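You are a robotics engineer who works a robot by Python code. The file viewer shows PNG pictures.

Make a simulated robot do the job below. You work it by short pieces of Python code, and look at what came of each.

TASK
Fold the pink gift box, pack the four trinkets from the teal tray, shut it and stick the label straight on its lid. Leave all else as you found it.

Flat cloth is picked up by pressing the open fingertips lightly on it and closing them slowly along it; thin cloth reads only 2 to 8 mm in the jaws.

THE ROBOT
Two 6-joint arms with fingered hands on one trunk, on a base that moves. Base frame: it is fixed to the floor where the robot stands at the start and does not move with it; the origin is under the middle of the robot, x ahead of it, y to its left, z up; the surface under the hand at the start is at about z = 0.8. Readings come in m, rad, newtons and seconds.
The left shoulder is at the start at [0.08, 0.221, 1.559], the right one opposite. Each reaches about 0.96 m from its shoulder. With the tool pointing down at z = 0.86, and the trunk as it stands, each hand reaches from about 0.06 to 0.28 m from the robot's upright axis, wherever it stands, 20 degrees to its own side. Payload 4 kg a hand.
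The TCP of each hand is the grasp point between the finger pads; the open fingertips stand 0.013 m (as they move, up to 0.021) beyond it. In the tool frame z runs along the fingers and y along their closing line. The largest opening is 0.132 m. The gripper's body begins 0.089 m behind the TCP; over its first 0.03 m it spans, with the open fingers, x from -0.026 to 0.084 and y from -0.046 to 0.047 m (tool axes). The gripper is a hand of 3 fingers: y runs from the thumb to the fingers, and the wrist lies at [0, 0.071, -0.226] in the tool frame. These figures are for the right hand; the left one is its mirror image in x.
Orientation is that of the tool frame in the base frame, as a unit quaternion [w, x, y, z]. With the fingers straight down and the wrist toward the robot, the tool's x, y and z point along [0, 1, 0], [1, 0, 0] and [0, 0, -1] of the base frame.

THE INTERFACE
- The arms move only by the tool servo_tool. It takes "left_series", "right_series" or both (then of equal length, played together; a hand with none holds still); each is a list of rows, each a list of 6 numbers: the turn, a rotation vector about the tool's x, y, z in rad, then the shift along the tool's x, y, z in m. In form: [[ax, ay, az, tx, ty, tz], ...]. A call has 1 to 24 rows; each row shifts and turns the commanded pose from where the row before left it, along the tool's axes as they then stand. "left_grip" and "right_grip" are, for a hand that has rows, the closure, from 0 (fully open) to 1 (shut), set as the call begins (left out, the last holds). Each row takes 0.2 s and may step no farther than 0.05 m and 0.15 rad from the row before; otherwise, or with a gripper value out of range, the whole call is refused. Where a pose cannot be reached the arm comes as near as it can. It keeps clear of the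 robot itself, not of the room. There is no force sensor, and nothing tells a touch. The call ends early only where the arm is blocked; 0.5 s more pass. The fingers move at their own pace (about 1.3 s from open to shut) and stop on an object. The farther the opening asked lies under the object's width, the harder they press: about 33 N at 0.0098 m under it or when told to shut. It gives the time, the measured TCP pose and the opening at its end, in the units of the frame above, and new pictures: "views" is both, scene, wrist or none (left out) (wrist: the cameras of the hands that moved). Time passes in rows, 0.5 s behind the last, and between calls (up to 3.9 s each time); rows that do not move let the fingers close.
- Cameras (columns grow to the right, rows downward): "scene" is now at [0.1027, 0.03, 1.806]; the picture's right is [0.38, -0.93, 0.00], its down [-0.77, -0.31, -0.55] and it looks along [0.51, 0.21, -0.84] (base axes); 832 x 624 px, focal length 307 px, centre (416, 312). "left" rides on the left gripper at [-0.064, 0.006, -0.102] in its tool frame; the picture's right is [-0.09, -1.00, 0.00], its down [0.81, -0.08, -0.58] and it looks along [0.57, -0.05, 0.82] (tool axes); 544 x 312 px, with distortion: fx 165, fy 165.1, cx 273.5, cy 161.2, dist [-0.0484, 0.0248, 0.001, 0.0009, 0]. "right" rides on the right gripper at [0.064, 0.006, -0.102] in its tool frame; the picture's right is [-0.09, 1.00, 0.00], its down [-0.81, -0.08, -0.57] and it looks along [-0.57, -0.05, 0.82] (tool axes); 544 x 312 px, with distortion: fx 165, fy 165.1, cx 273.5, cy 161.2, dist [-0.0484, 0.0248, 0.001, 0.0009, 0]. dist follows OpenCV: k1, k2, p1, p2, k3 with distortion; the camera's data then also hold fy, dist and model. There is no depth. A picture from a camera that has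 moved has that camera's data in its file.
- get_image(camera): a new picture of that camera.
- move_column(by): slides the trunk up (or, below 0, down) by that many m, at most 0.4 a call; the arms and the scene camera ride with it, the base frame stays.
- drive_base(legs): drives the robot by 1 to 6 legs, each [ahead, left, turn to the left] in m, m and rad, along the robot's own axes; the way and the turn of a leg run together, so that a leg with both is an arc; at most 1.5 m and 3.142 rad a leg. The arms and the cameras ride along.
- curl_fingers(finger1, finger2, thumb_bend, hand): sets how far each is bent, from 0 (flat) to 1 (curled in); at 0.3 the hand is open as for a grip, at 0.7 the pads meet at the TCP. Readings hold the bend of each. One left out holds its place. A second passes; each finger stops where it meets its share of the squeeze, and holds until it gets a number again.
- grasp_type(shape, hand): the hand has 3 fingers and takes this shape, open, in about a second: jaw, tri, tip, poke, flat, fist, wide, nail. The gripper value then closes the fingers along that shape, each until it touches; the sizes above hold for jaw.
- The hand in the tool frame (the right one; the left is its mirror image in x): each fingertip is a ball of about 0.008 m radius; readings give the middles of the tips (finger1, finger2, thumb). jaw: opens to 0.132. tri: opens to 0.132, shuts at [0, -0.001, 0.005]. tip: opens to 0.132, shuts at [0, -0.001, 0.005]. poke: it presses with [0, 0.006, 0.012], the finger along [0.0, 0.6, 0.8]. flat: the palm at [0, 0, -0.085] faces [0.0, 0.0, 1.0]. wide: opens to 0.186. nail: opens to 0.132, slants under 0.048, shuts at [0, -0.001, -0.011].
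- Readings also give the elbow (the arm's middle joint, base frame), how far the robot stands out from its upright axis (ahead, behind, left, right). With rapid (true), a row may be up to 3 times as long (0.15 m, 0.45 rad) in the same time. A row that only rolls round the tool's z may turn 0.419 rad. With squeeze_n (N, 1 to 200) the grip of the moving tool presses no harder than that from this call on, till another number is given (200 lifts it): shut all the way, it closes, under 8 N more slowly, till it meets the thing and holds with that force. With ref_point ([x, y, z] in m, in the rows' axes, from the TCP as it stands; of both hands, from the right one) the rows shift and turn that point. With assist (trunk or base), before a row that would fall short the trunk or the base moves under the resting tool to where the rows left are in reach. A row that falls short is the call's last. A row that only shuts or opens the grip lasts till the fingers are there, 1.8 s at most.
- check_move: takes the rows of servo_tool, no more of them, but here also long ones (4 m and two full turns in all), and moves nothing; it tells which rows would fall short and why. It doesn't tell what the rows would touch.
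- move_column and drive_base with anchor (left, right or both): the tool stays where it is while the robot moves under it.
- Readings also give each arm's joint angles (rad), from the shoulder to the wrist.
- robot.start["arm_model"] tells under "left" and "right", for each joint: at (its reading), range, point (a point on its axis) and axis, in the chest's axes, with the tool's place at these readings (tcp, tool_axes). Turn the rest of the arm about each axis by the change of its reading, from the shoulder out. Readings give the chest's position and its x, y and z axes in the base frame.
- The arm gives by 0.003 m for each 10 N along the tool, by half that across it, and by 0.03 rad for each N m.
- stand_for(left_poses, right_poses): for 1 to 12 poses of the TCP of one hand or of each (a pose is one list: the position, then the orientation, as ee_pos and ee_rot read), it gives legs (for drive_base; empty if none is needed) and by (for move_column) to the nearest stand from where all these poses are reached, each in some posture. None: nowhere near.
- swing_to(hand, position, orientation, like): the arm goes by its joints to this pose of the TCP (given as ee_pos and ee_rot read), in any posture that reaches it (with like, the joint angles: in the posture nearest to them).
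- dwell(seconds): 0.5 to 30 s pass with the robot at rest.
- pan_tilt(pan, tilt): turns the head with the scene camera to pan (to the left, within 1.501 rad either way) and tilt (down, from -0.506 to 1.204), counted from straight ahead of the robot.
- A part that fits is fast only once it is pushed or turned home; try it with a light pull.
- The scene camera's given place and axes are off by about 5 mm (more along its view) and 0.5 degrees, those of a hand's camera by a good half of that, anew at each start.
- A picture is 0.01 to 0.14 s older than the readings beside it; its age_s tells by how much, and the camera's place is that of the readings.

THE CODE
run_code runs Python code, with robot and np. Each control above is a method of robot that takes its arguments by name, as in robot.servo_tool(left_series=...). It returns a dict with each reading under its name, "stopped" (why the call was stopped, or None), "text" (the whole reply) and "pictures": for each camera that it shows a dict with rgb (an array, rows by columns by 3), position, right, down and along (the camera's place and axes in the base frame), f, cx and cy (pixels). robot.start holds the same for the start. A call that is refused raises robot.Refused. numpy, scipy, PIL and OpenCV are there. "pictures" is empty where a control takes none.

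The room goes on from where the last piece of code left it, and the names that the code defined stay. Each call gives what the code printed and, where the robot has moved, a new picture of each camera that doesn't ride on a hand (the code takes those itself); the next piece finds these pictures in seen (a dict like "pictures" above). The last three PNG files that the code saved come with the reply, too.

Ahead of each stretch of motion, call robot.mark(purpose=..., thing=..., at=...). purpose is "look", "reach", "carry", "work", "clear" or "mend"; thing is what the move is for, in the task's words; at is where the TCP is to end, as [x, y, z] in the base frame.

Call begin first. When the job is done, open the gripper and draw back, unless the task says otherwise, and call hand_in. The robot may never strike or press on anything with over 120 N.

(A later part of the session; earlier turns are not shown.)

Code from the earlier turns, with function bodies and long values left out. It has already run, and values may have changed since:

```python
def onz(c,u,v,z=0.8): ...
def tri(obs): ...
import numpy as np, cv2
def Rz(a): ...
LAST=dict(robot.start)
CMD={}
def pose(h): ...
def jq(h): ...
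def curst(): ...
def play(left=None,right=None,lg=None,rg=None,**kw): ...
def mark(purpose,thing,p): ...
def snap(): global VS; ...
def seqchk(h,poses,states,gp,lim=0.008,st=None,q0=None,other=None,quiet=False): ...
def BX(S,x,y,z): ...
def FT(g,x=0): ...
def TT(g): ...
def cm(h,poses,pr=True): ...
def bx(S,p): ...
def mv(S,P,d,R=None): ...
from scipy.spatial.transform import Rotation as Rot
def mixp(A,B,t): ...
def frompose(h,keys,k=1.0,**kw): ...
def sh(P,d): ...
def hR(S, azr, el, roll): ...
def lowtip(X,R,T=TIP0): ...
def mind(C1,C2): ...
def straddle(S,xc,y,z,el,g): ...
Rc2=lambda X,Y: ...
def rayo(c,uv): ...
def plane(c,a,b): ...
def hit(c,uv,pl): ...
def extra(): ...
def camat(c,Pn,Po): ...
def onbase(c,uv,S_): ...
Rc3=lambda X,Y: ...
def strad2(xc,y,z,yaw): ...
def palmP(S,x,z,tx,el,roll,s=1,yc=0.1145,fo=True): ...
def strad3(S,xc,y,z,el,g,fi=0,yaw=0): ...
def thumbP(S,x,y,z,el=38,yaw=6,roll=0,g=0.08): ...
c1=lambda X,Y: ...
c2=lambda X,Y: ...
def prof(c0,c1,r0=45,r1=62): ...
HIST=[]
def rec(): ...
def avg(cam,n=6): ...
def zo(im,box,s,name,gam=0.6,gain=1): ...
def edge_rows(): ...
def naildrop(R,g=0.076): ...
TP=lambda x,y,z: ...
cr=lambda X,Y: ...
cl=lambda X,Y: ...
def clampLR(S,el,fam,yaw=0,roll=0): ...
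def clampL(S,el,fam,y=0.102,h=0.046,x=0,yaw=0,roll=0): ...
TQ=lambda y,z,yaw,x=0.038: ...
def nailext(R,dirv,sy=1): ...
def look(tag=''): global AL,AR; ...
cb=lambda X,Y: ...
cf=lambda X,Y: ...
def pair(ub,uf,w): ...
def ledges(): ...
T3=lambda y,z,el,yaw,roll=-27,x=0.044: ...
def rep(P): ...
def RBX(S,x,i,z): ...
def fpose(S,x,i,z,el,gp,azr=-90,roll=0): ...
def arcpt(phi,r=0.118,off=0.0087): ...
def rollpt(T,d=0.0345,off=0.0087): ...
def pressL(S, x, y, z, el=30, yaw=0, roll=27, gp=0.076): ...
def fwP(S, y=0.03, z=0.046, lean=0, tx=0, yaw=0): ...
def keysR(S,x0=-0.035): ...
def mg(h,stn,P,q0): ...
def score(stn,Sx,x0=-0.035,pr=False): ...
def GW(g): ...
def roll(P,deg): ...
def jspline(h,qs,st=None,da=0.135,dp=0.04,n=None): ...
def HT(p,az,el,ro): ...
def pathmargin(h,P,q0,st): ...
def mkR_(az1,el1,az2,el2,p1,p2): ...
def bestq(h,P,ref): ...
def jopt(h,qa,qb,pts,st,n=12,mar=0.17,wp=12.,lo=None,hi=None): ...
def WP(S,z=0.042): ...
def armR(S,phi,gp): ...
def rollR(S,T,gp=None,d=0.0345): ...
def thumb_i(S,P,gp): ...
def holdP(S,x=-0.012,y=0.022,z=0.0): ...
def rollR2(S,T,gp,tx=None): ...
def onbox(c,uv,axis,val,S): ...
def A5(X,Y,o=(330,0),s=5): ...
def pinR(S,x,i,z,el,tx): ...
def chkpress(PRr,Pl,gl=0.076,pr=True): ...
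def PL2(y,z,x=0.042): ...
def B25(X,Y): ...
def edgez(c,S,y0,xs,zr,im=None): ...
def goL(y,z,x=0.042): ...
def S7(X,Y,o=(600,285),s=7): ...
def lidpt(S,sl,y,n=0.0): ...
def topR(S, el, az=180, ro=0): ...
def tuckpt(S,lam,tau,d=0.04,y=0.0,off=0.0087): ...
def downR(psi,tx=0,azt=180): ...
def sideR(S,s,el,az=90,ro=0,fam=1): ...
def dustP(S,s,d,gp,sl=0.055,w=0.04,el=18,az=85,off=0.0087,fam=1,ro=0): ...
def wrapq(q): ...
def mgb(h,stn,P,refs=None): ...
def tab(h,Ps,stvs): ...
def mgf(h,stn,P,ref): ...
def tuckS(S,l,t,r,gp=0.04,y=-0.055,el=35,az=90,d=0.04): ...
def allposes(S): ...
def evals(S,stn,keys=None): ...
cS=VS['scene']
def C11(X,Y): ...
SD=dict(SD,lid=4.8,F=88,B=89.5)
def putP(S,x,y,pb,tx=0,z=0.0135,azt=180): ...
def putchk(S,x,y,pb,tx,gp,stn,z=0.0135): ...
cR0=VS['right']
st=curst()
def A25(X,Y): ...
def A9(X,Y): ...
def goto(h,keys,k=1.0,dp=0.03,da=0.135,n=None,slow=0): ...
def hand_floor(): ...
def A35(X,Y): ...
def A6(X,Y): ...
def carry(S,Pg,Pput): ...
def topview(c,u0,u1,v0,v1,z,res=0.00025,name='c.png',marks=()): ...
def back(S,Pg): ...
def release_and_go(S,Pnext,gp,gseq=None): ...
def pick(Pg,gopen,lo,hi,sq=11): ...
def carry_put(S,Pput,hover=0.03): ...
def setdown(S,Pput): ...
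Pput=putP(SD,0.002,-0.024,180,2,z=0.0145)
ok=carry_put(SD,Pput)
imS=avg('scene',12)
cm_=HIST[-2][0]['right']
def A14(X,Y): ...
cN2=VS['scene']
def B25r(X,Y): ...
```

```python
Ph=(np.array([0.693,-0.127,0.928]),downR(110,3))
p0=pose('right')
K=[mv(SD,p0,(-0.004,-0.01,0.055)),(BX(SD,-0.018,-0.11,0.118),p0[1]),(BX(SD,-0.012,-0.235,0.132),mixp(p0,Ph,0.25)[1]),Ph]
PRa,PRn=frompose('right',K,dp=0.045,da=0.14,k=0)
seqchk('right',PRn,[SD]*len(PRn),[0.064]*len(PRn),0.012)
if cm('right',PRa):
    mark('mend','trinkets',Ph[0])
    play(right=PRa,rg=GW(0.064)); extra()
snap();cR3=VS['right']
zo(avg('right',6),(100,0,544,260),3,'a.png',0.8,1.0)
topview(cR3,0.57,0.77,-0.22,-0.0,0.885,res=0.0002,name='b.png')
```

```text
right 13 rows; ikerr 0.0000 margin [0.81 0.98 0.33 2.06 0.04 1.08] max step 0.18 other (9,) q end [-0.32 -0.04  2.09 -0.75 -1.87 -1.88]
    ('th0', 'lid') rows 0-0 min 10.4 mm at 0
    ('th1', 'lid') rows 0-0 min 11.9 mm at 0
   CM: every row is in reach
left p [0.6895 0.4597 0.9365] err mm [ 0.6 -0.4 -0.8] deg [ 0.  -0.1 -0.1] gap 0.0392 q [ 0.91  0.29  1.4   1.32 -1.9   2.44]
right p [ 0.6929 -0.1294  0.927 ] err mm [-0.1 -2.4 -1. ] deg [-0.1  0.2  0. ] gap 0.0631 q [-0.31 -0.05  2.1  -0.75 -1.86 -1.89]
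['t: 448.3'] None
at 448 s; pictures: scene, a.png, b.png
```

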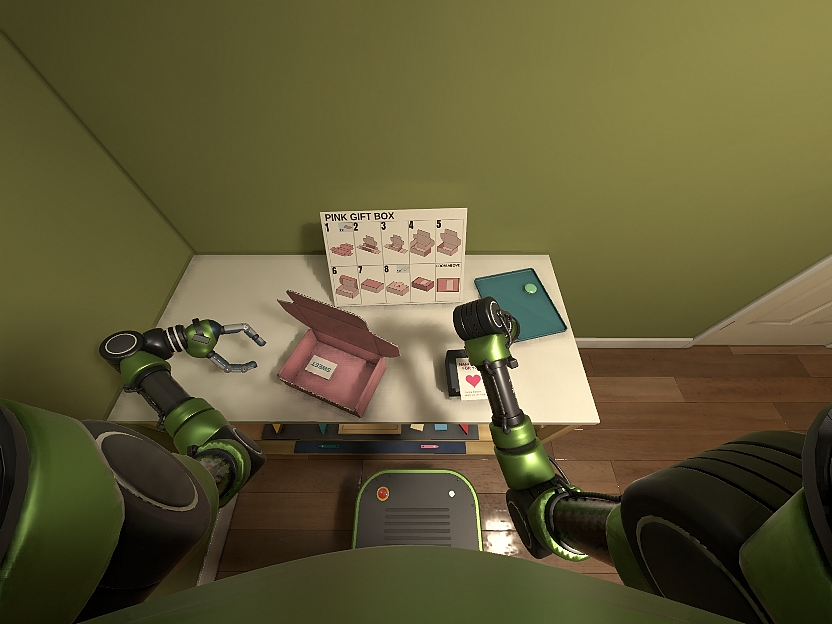

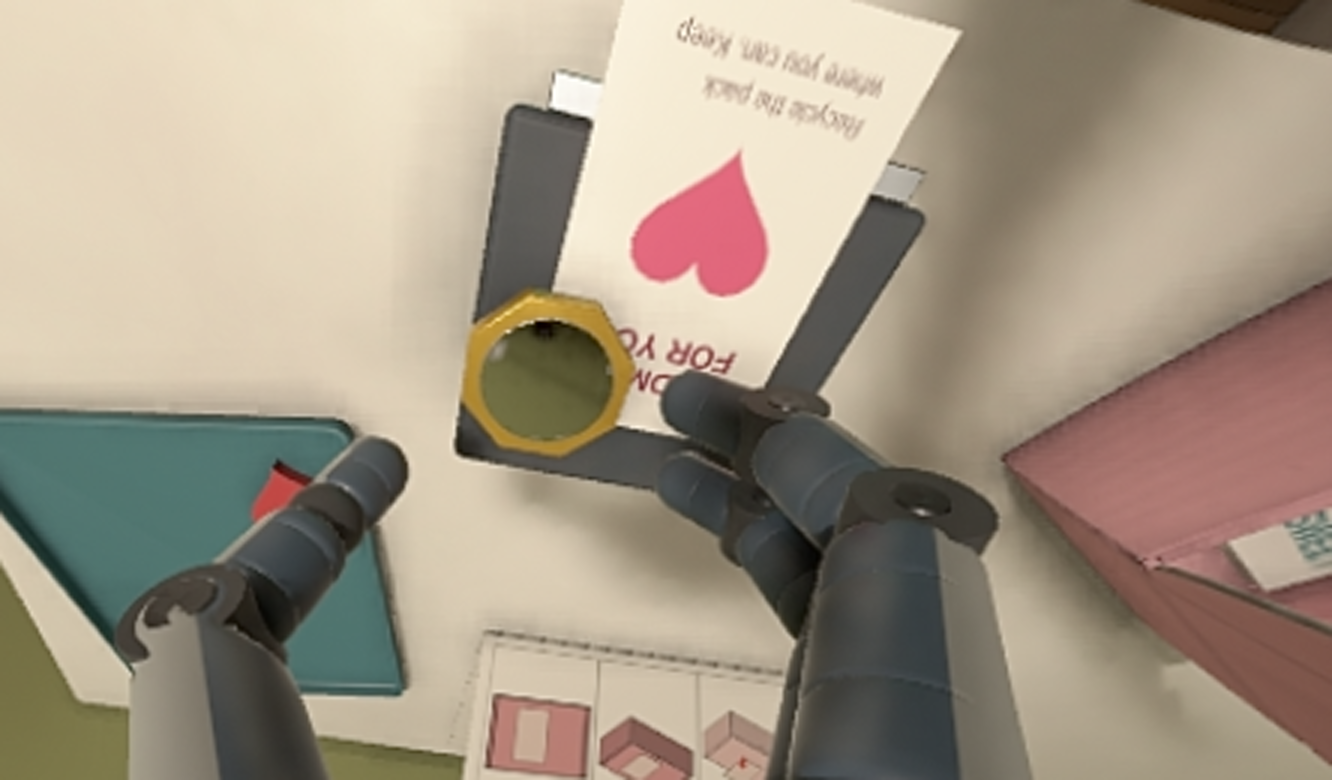

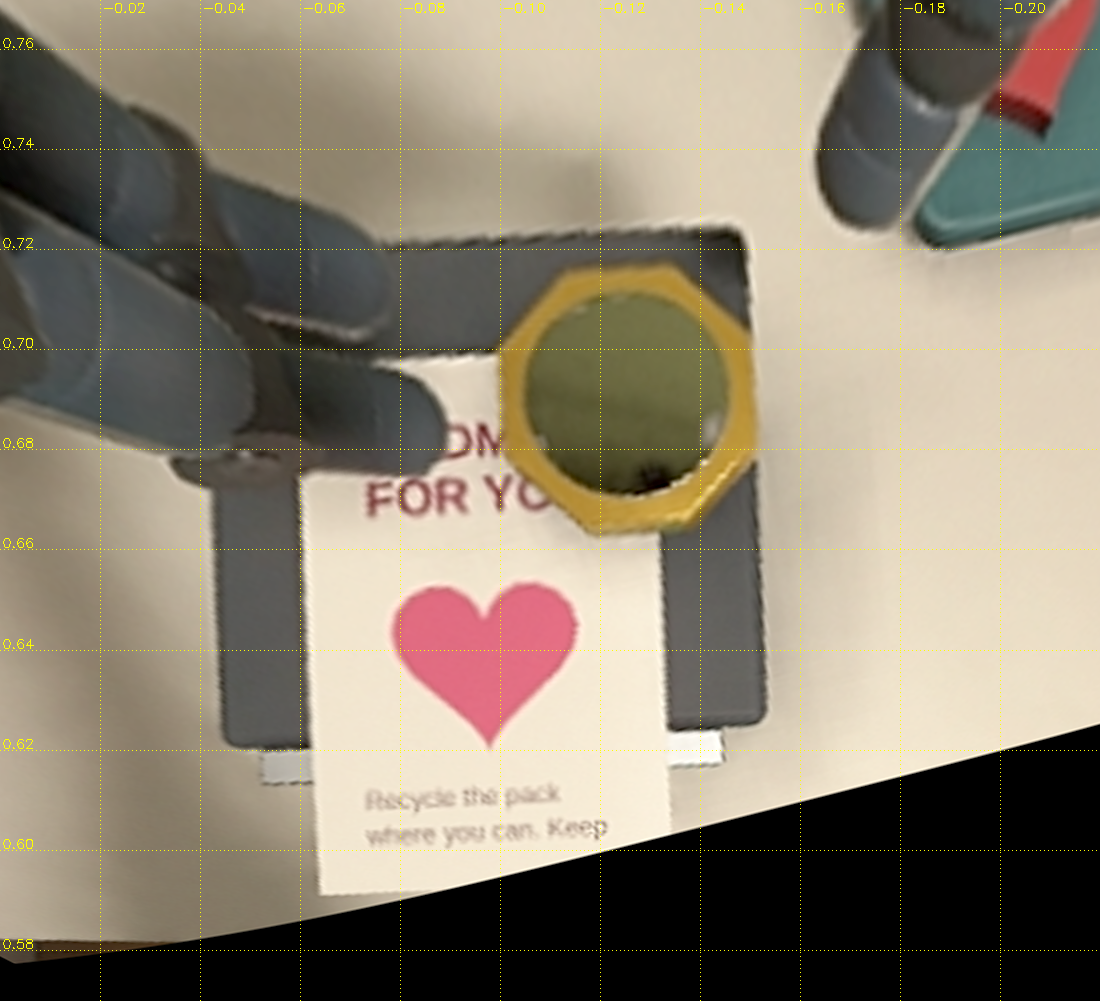

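```python
def A3(X,Y): return (100+(X+.5)/3-.5,(Y+.5)/3-.5)
for k,a,b,c0_ in (('hearttip',(740,150),(556,690),(1333,1073)),('labFL',(962,32),(380,882),None),('dispBR',(453,455),(768,146),(1063,1213))):
    X,e=tri([(cR3,*A3(*a)),(cN2,*A14(*b))]);print(k,np.round(X,4),np.round(e,4))
    if c0_: X,e=tri([(cR3,*A3(*a)),(cR0,*B25r(*c0_))]);print('   wrist-wrist',np.round(X,4),np.round(e,4))
print(np.round(cR3['position'],3))
for z in (0.881,0.883):
    pts=[onz(cR3,*A3(*p),z)[:2] for p in ((534,292),(606,305),(634,368),(620,424),(553,455),(497,441),(464,391),(470,326))]
    print(z,np.round(np.mean(pts,0),4),np.round([np.linalg.norm(pts[i]-pts[i+4]) for i in range(4)],4))
topview(cR3,0.57,0.77,-0.22,-0.0,0.875,res=0.0002,name='b.png')
```

```text
hearttip [ 0.6197 -0.0951  0.8766] [0.0005 0.0005]
   wrist-wrist [ 0.6201 -0.0944  0.8752] [0.0001 0.0001]
labFL [ 0.5867 -0.0588  0.8742] [0.0024 0.0024]
dispBR [ 0.7278 -0.1487  0.8805] [0.0002 0.0002]
   wrist-wrist [ 0.7185 -0.1468  0.8851] [0.0054 0.0054]
[ 0.626 -0.148  1.025]
0.881 [ 0.6913 -0.1248] [0.0565 0.0572 0.0543 0.0587]
0.883 [ 0.6904 -0.1251] [0.0558 0.0564 0.0535 0.0579]
at 448 s; pictures: b.png
```

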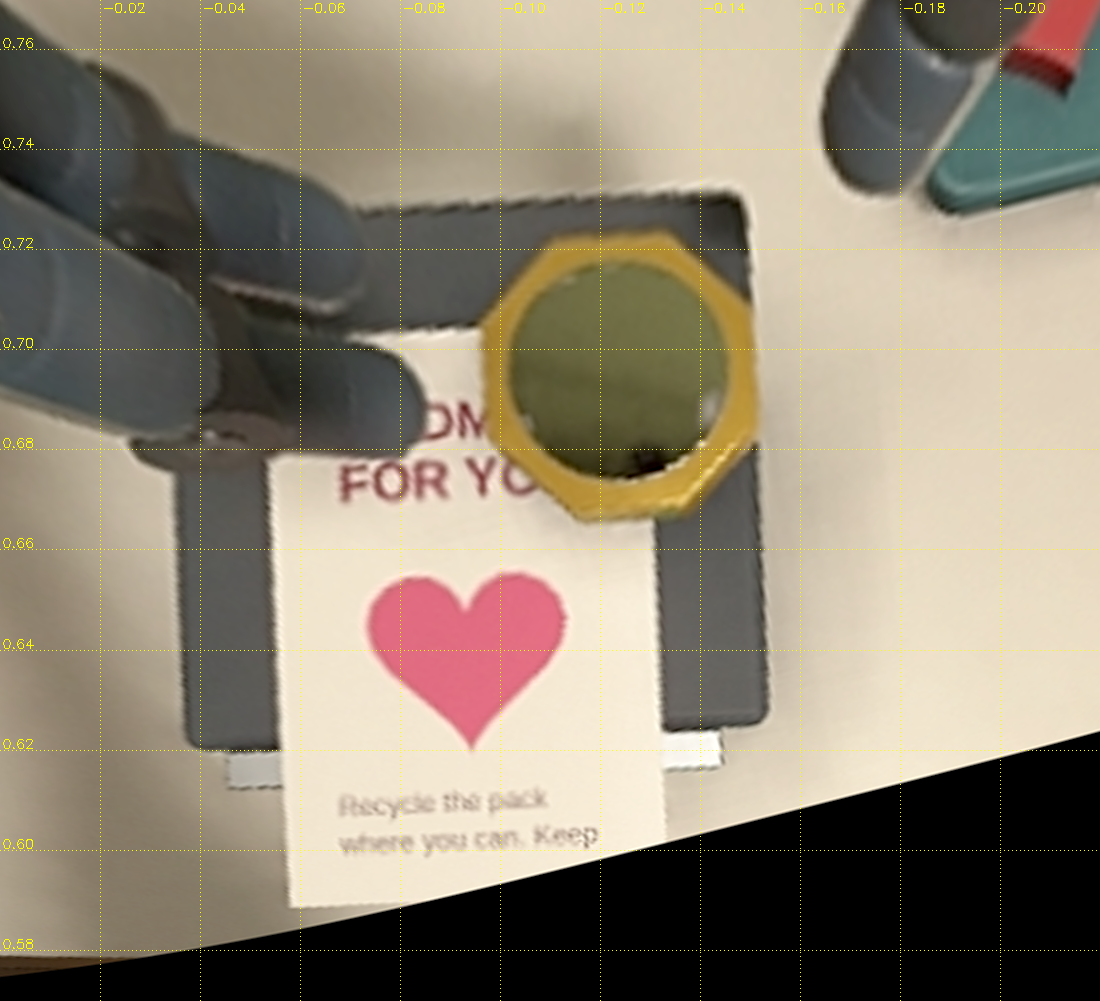

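```python
Rm=downR(100,0)
for sgn in (1,-1):
    Rt=Rm@Rot.from_euler('x',sgn*4.2,degrees=True).as_matrix()
    if (Rt@np.array(TT(0.05)))[2]<(Rt@np.array(FT(0.05)))[2]: break
Rm=Rt; print((Rm@np.array(TT(0.05)))[2]-(Rm@np.array(FT(0.05)))[2])
cm0=np.array([0.691,-0.1255,0]);zf=0.8755+0.0087
mid=(np.array(FT(0.05))+np.array(TT(0.05)))/2
p=cm0-Rm@mid; p[2]=zf-(Rm@np.array(FT(0.06)))[2]
Pm=(p,Rm);print(p,mg('right',st,Pm,jq('right')))
PRa,PRn=frompose('right',[sh(Pm,(0,0,0.016)),sh(Pm,(0,0,0.004))],dp=0.02,k=0.8)
PRa+=[sh(PRa[-1],(0,0,-0.003)),sh(PRa[-1],(0,0,-0.0052))]
if cm('right',PRa):
    mark('mend','trinkets',Pm[0])
    play(right=PRa,squeeze_n=7); extra(); print('tips z',hand_floor(),'err',pose('right')[0]-Pm[0])
snap();zo(avg('right',6),(190,70,370,220),6,'a.png',0.8,1.0)
```

```text
-0.003909644730326865
[ 0.691  -0.1253  0.8864] (0.09102969509960612, array([-0.268 , -0.0175,  1.9527, -0.668 , -1.9161, -1.7236]))
   CM: every row is in reach
left p [0.6895 0.4597 0.9364] err mm [ 0.6 -0.4 -0.9] deg [ 0.  -0.1 -0.1] gap 0.0392 q [ 0.91  0.29  1.39  1.32 -1.9   2.43]
right p [ 0.691  -0.1255  0.8866] err mm [-0.  -2.1  0.6] deg [ 0.3 -0.  -0.1] gap 0.0637 q [-0.26 -0.03  1.97 -0.66 -1.92 -1.72]
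['t: 450.1'] None
tips z [0.8847 0.8847 0.8789] err [ 0.     -0.0002  0.0002]
at 450 s; pictures: scene, a.png
```

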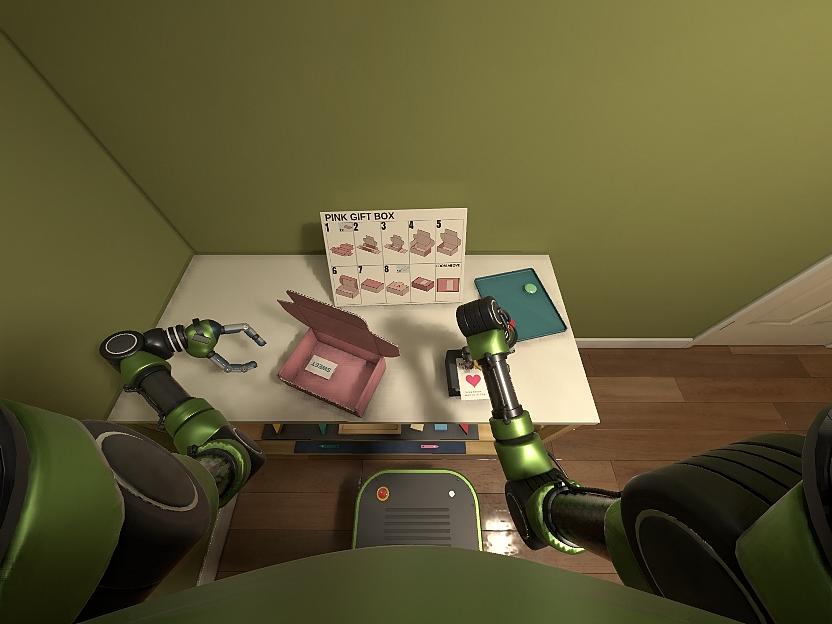

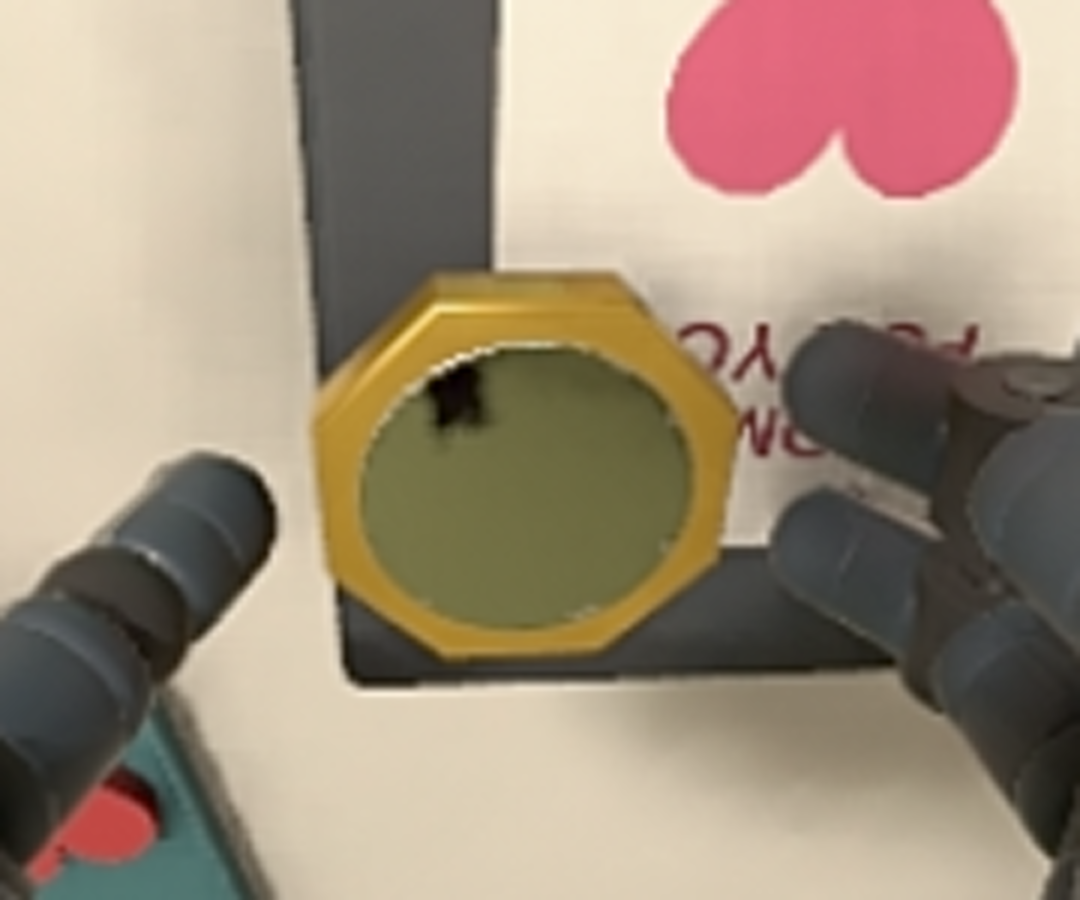

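```python
c_=sh(CMD['right'],(0,0,0.0006))
play(right=[c_],rg=1.0,squeeze_n=8); print('tips z',hand_floor(),LAST['right_fingertips'])
i0=avg('right',4)
if 0.045<LAST['right_finger_gap']<0.054:
    Pu=(c_[0]+np.array([0,0,0.02]),Rz(5)@c_[1])
    mark('mend','trinkets',Pu[0])
    play(right=[sh(c_,(0,0,0.003)),mixp(c_,Pu,0.5),Pu]); extra(); print(LAST['right_fingertips'])
i1=avg('right',4);snap()
zo(np.hstack([i0[90:200,200:350],i1[90:200,200:350]]),(0,0,300,110),4.5,'a.png',0.8,1.0)
```

```text
left p [0.6897 0.4596 0.9364] err mm [ 0.7 -0.4 -0.9] deg [ 0.  -0.1 -0.1] gap 0.0392 q [ 0.91  0.29  1.39  1.32 -1.9   2.44]
right p [ 0.6907 -0.1257  0.8873] err mm [-0.3 -2.2  0.7] deg [ 0.4 -0.1 -0.1] gap 0.0499 q [-0.26 -0.03  1.97 -0.66 -1.92 -1.73]
tips z [0.8853 0.8848 0.8813] [[0.0113, 0.0355, 0.0048], [-0.012, 0.0347, 0.0053], [-0.0002, -0.0308, 0.0035]]
left p [0.6897 0.4596 0.9364] err mm [ 0.8 -0.4 -0.9] deg [ 0.  -0.1 -0.1] gap 0.0392 q [ 0.91  0.29  1.39  1.32 -1.9   2.44]
right p [ 0.6893 -0.1251  0.9046] err mm [-1.8 -1.7 -2. ] deg [-0.   0.2 -0.3] gap 0.0488 q [-0.27 -0.03  2.02 -0.67 -1.92 -1.83]
['t: 452.7'] None
[[0.012, 0.0349, 0.0048], [-0.0125, 0.0339, 0.0048], [0.0002, -0.0317, 0.0047]]
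at 453 s; pictures: scene, a.png
```

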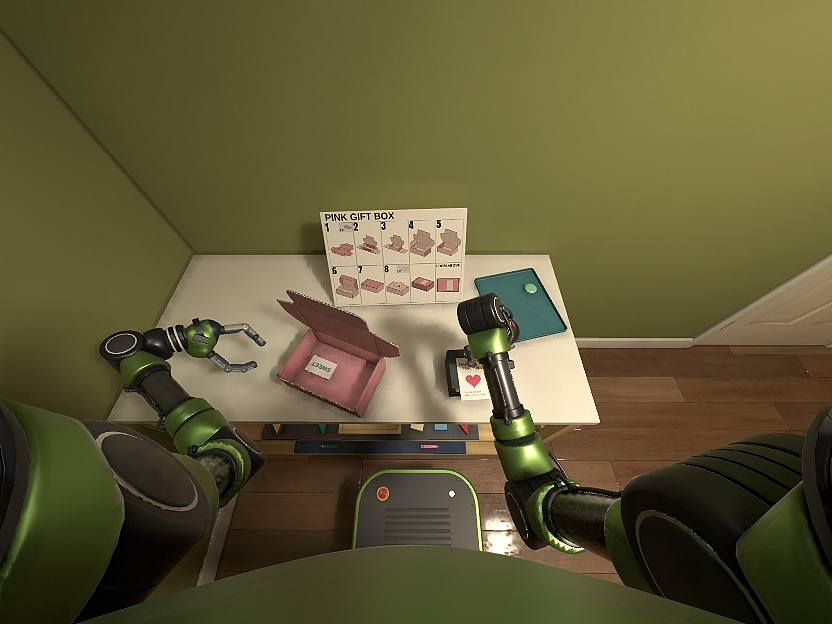

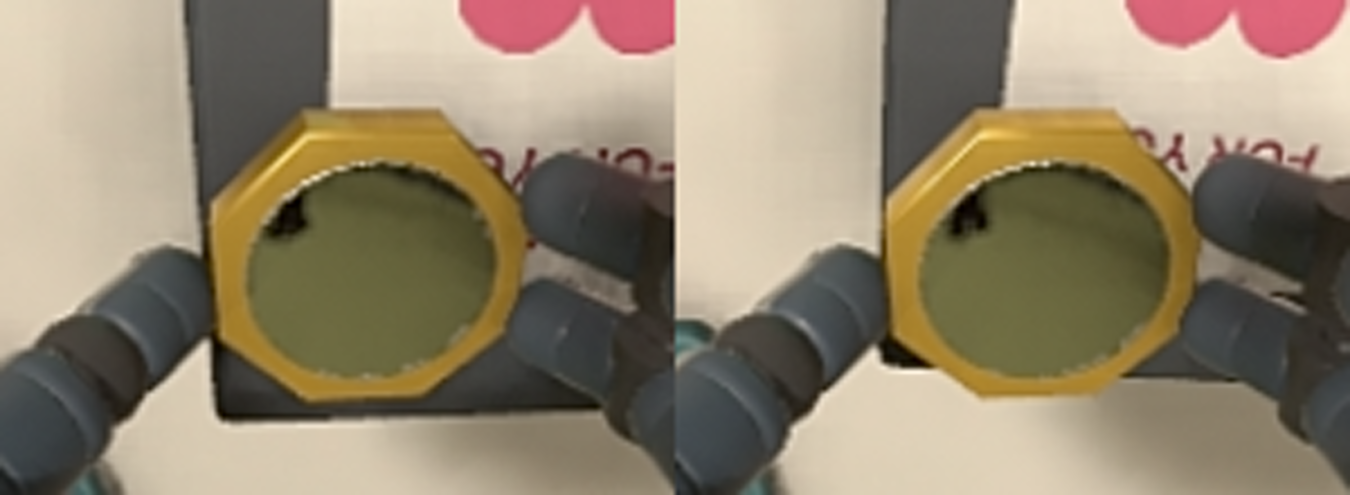

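```python
import inspect
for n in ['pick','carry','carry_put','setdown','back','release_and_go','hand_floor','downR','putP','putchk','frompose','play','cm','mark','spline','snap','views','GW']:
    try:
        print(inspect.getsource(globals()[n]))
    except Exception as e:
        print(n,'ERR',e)
print(SD)
print(pose('right'))
```

```text
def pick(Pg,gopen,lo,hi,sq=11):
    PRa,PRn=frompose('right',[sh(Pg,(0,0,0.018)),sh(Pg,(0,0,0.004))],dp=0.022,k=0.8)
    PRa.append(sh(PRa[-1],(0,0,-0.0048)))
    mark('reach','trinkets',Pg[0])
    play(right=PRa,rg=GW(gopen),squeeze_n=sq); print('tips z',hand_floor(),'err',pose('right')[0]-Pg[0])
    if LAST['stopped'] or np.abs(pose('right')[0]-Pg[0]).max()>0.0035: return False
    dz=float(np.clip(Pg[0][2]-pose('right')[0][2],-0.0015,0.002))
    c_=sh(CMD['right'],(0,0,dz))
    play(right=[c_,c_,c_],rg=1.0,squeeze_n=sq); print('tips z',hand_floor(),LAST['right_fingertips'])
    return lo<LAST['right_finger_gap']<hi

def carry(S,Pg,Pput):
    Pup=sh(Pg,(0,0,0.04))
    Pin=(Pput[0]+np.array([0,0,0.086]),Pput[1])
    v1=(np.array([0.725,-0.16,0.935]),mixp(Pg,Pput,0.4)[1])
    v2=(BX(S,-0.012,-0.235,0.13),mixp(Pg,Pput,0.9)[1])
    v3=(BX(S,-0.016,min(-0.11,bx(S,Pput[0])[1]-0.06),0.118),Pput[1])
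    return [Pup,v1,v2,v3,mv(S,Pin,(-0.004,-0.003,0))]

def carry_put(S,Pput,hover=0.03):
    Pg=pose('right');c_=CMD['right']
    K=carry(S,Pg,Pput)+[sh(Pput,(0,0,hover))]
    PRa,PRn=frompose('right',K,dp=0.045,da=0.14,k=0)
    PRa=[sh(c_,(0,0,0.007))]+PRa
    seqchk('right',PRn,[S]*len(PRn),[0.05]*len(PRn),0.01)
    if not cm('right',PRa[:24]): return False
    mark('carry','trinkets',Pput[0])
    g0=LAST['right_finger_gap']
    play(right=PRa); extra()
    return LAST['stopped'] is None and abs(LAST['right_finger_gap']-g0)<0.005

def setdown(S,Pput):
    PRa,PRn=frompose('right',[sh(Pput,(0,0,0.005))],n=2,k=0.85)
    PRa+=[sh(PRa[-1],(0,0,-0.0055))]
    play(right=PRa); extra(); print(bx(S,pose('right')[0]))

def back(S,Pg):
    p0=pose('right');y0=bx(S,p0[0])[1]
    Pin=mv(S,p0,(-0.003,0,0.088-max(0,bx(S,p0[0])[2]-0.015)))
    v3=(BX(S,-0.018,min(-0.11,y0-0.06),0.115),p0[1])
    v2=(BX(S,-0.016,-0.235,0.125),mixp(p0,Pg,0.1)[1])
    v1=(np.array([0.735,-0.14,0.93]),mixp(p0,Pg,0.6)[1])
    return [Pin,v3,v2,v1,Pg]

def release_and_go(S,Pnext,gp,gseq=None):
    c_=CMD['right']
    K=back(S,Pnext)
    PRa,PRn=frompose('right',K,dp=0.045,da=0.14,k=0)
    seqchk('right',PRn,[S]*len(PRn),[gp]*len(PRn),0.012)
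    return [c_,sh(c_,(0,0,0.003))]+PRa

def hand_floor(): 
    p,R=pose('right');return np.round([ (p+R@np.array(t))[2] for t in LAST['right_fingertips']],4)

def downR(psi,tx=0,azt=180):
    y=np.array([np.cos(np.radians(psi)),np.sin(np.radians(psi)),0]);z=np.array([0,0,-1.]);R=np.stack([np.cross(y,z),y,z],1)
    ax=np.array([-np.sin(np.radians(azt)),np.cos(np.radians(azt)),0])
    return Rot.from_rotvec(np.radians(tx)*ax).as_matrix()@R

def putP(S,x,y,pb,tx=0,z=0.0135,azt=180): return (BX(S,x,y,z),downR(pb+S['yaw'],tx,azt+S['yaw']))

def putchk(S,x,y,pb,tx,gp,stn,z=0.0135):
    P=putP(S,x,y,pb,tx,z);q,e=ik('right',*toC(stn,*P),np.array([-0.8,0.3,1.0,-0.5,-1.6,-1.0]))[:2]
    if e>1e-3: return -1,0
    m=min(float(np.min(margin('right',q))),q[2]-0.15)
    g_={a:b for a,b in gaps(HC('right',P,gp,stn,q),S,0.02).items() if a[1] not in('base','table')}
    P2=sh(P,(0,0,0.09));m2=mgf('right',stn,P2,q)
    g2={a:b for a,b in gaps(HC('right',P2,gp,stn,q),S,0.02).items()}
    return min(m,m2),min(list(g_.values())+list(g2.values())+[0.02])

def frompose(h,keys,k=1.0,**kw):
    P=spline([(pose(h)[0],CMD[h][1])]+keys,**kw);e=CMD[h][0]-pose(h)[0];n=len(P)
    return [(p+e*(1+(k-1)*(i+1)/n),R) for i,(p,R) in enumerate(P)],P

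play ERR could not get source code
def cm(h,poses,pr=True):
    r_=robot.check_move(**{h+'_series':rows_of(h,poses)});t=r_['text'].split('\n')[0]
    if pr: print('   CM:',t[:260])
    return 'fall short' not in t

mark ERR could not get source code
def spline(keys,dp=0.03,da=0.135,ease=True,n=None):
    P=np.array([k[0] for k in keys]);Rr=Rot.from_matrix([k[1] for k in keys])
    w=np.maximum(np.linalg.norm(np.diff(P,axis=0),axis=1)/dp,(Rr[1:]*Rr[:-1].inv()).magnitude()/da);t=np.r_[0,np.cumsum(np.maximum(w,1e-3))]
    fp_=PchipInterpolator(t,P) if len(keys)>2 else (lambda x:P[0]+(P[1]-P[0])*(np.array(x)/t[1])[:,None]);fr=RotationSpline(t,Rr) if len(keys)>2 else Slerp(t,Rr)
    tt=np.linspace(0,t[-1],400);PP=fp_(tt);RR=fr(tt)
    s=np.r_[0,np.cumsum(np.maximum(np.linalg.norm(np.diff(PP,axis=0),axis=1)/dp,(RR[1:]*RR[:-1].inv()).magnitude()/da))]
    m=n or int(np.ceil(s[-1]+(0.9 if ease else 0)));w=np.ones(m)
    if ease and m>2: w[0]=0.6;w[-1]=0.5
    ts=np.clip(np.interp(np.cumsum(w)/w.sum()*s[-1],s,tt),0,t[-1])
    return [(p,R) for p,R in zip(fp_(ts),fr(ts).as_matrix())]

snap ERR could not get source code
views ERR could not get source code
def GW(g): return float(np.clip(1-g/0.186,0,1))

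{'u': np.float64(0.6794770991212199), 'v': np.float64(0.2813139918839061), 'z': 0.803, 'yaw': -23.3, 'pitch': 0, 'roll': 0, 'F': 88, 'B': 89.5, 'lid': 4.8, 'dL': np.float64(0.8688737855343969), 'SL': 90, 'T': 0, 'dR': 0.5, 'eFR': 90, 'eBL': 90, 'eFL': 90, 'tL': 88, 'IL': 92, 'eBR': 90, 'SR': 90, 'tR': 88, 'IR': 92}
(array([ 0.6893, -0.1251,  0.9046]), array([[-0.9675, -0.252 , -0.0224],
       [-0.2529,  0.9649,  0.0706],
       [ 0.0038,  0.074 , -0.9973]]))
at 453 s; pictures: none, as the robot has not moved
```

```python
snap()
from PIL import Image
for k in ['scene','right','left']:
    im=Image.fromarray(VS[k]['rgb']); 
    im.resize((im.width*2,im.height*2),Image.LANCZOS).save(f'/tmp/v_{k}.png')
print(LAST['right_fingertips'],LAST['right_finger_gap'])
Pp=putP(SD,0.002,-0.020,180,2,z=0.0145)
print(Pp)
P0=pose('right')
def tipsz(P):
    return np.round([(P[0]+P[1]@np.array(t))[2] for t in LAST['right_fingertips']],4)
print(tipsz(P0),tipsz(Pp))
```

```text
[[0.012, 0.0349, 0.0048], [-0.0125, 0.0339, 0.0048], [0.0002, -0.0317, 0.0047]] 0.0488
(array([0.6734, 0.2622, 0.8175]), array([[-0.3955, -0.9179,  0.0321],
       [-0.9184,  0.3953, -0.0138],
       [ 0.    , -0.0349, -0.9994]]))
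[0.9024 0.9023 0.8976] [0.8115 0.8115 0.8139]
at 453 s; pictures: v_scene.png, v_right.png, v_left.png
```

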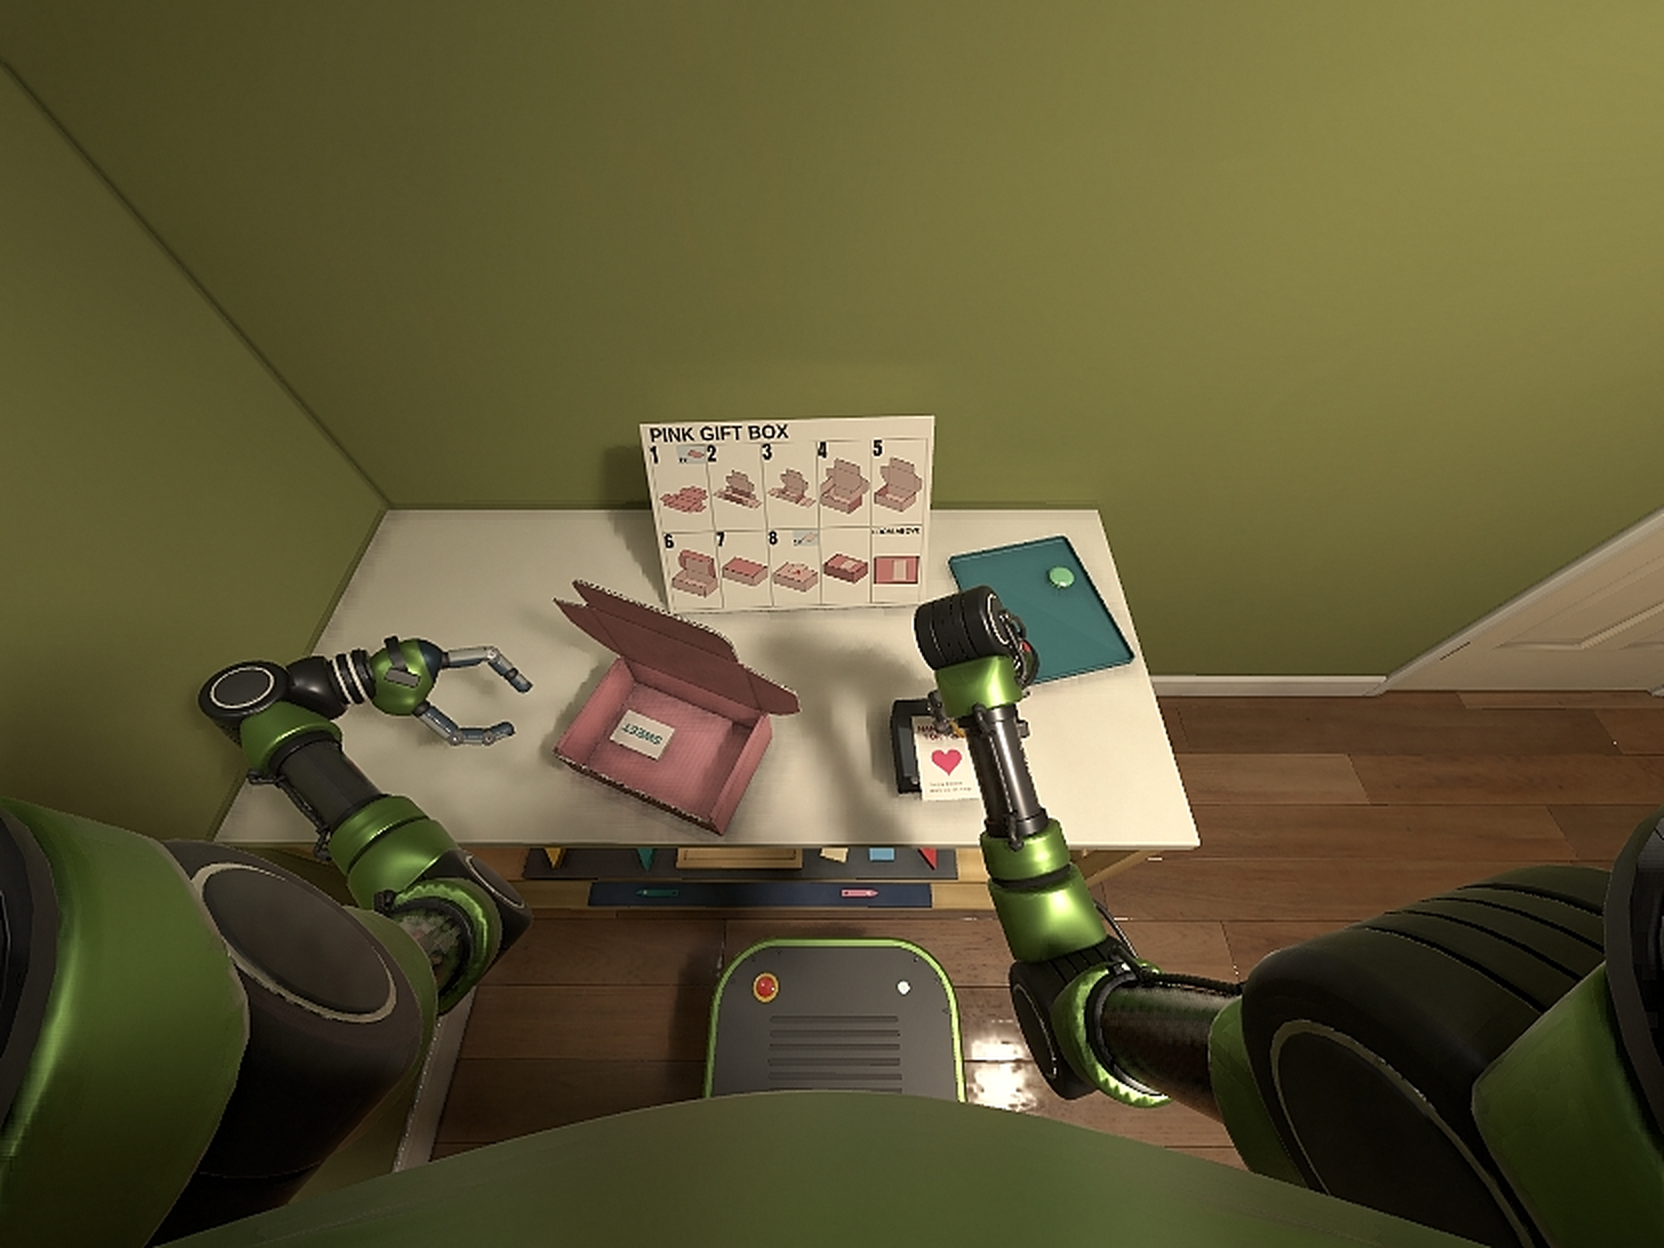

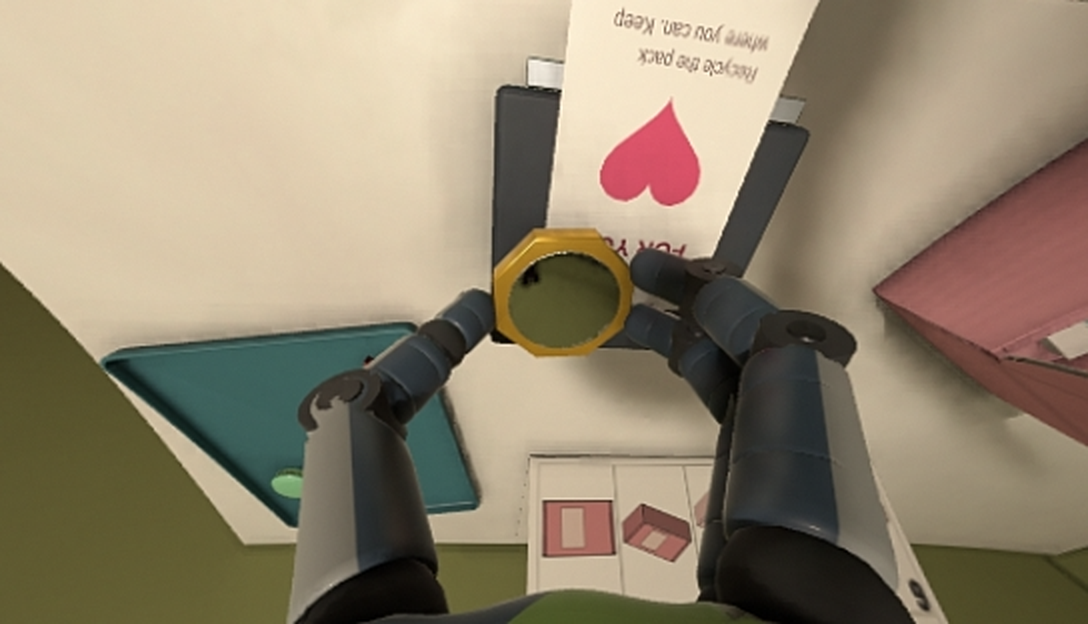

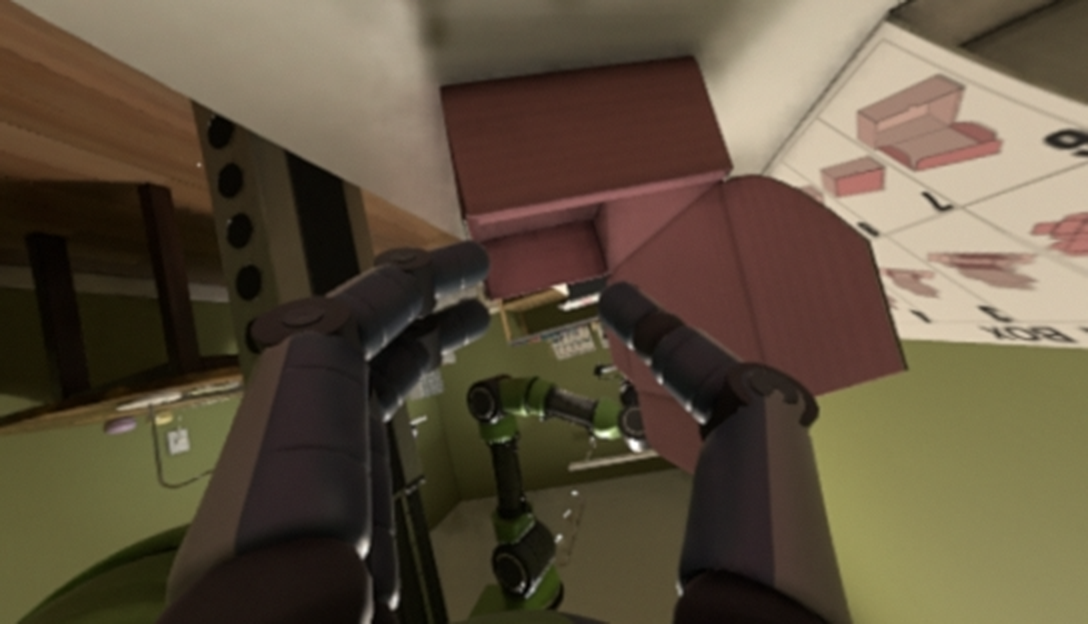

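```python
st=curst()
for tx in (-2,0,1,2):
    print(tx,[np.round(putchk(SD,x,-0.020,180,tx,0.058,st,z=0.0155),4) for x in (-0.003,0,0.002,0.005)])
Pp=putP(SD,0.001,-0.020,180,1,z=0.0152)
P0=pose('right')
K=[(np.array([0.680,-0.075,0.928]),mixp(P0,Pp,0.4)[1]),(BX(SD,-0.012,-0.235,0.13),mixp(P0,Pp,0.9)[1]),(BX(SD,-0.016,-0.11,0.118),Pp[1]),mv(SD,sh(Pp,(0,0,0.086)),(-0.004,-0.003,0)),sh(Pp,(0,0,0.03))]
print([np.round(k[0],3) for k in K])
PRa,PRn=frompose('right',K,dp=0.04,da=0.13,k=0)
print(len(PRa))
seqchk('right',PRn,[SD]*len(PRn),[0.05]*len(PRn),0.01)
cm('right',PRa)
```

```text
-2 [array([0.314 , 0.0078]), array([0.3178, 0.0048]), array([0.3204, 0.0028]), array([ 0.3242, -0.0002])]
0 [array([0.3179, 0.0094]), array([0.3218, 0.0064]), array([0.3245, 0.0044]), array([0.3284, 0.0014])]
1 [array([0.3198, 0.0102]), array([0.3238, 0.0072]), array([0.3265, 0.0052]), array([0.3305, 0.0022])]
2 [array([0.3218, 0.0093]), array([0.3258, 0.008 ]), array([0.3285, 0.006 ]), array([0.3326, 0.003 ])]
[array([ 0.68 , -0.075,  0.928]), array([0.576, 0.07 , 0.933]), array([0.621, 0.187, 0.921]), array([0.668, 0.261, 0.904]), array([0.672, 0.263, 0.848])]
16
right 16 rows; ikerr 0.0000 margin [0.81 1.02 0.37 2.11 0.11 0.96] max step 0.17 other (9,) q end [-1.04  0.43  1.23 -0.71 -1.55 -1.73]
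   CM: every row is in reach
at 453 s; pictures: scene
```

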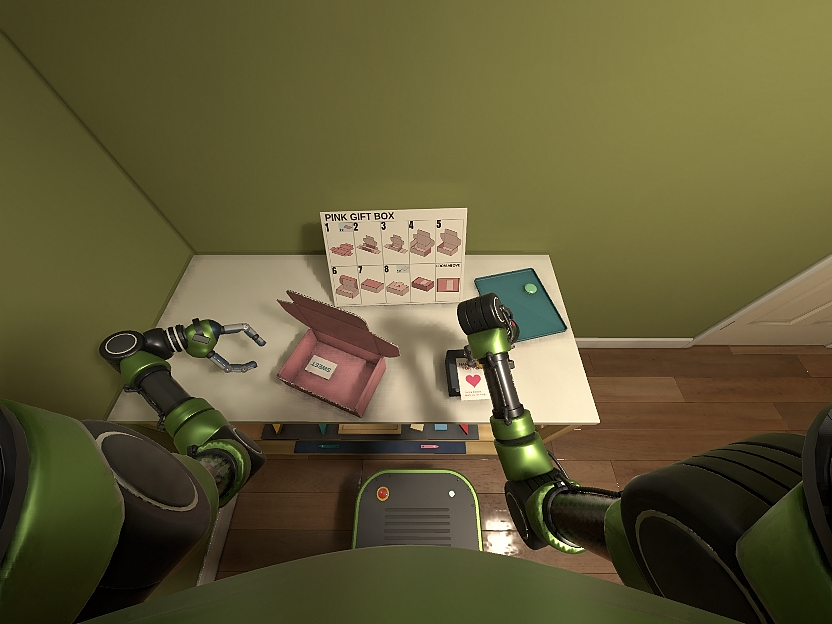

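```python
Pp=putP(SD,0.000,-0.020,180,1,z=0.0152)
K=[(np.array([0.672,-0.065,0.926]),mixp(P0,Pp,0.45)[1]),(BX(SD,0.004,-0.235,0.125),mixp(P0,Pp,0.92)[1]),(BX(SD,-0.012,-0.11,0.116),Pp[1]),mv(SD,sh(Pp,(0,0,0.084)),(-0.004,-0.003,0)),sh(Pp,(0,0,0.025))]
PRa,PRn=frompose('right',K,dp=0.04,da=0.13,k=0)
seqchk('right',PRn,[SD]*len(PRn),[0.05]*len(PRn),0.012)
print(len(PRa))
```

```text
right 15 rows; ikerr 0.0000 margin [0.81 1.03 0.39 2.13 0.11 0.96] max step 0.18 other (9,) q end [-1.04  0.43  1.21 -0.71 -1.54 -1.71]
15
at 453 s; pictures: none, as the robot has not moved
```

```python
if cm('right',PRa):
    mark('carry','trinkets',Pp[0])
    play(right=PRa); extra()
    print(LAST['right_finger_gap'],bx(SD,pose('right')[0]),hand_floor())
snap()
for k in ['right']:
    im=Image.fromarray(VS[k]['rgb']); 
    im.resize((im.width*2,im.height*2),Image.LANCZOS).save(f'/tmp/v_{k}.png')
```

```text
CM: every row is in reach
left p [0.6897 0.4598 0.9362] err mm [ 0.8 -0.2 -1.1] deg [ 0.  -0.1 -0.1] gap 0.0392 q [ 0.91  0.28  1.4   1.32 -1.9   2.44]
right p [0.6723 0.2607 0.8429] err mm [ 0.8 -2.2 -0.3] deg [ 0.1  0.2 -0.3] gap 0.0488 q [-1.04  0.41  1.25 -0.71 -1.55 -1.72]
['t: 456.3'] None
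0.0488 [ 0.0016 -0.0217  0.0399] [0.8376 0.8376 0.8386]
at 456 s; pictures: scene, v_right.png
```

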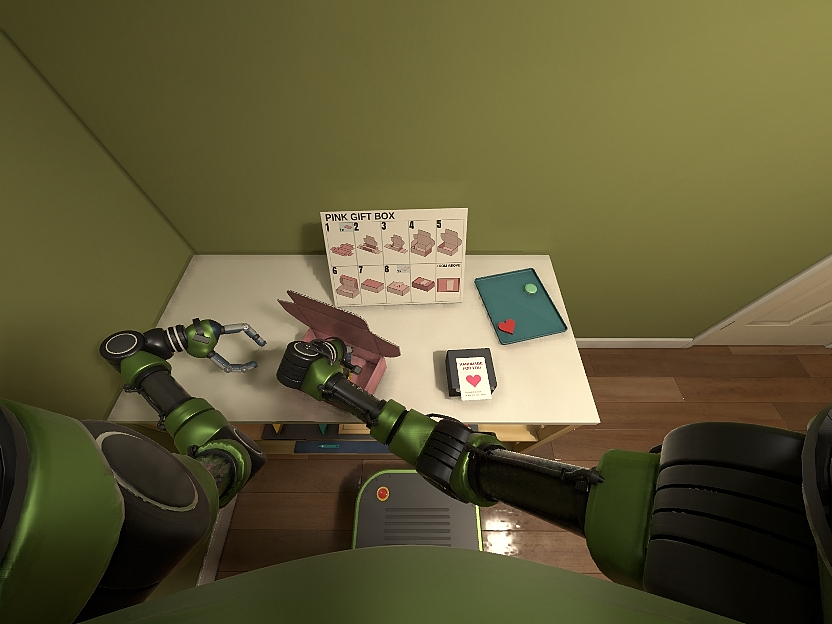

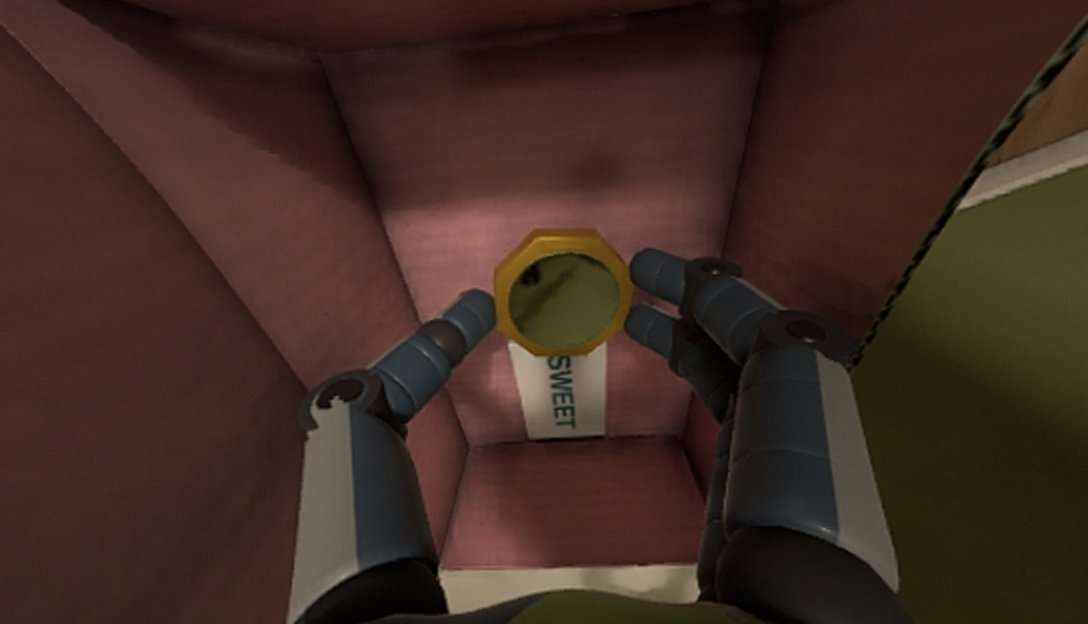

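```python
setdown(SD,Pp)
print(hand_floor(),LAST['right_finger_gap'])
snap()
im=Image.fromarray(VS['right']['rgb']); im.resize((im.width*2,im.height*2),Image.LANCZOS).save('/tmp/v_right.png')
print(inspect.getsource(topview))
topview(VS['scene'],0.76,1.05,-0.42,-0.15,0.816,0.0004,'/tmp/tray.png')
```

```text
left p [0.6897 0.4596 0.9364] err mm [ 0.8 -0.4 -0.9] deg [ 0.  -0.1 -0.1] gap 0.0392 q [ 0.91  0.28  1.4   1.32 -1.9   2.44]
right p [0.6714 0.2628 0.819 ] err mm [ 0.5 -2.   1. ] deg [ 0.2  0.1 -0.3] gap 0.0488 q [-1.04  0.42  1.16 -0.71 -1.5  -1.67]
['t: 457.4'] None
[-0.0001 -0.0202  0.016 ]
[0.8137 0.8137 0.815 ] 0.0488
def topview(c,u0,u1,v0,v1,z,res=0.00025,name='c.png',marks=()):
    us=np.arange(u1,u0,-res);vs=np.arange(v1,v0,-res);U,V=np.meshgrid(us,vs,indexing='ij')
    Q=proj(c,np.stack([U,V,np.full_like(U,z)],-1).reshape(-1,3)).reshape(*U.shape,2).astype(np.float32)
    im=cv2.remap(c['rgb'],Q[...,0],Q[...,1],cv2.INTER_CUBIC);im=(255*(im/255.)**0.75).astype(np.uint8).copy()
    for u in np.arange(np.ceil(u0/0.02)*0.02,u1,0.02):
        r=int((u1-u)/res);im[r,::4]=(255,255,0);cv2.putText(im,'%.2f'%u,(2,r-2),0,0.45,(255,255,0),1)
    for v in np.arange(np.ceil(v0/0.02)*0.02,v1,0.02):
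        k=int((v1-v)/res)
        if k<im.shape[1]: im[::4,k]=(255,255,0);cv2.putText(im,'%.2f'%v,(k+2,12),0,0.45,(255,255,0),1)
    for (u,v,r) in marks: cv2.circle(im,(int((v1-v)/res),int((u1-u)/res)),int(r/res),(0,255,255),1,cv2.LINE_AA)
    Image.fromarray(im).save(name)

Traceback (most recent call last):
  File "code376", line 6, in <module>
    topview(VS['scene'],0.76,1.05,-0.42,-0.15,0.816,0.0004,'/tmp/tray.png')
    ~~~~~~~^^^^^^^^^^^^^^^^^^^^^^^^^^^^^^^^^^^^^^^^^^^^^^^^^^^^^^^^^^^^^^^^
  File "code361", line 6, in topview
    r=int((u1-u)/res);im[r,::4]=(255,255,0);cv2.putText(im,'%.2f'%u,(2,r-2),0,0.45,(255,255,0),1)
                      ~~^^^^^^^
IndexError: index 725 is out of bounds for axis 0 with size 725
at 457 s; pictures: scene, v_right.png
```

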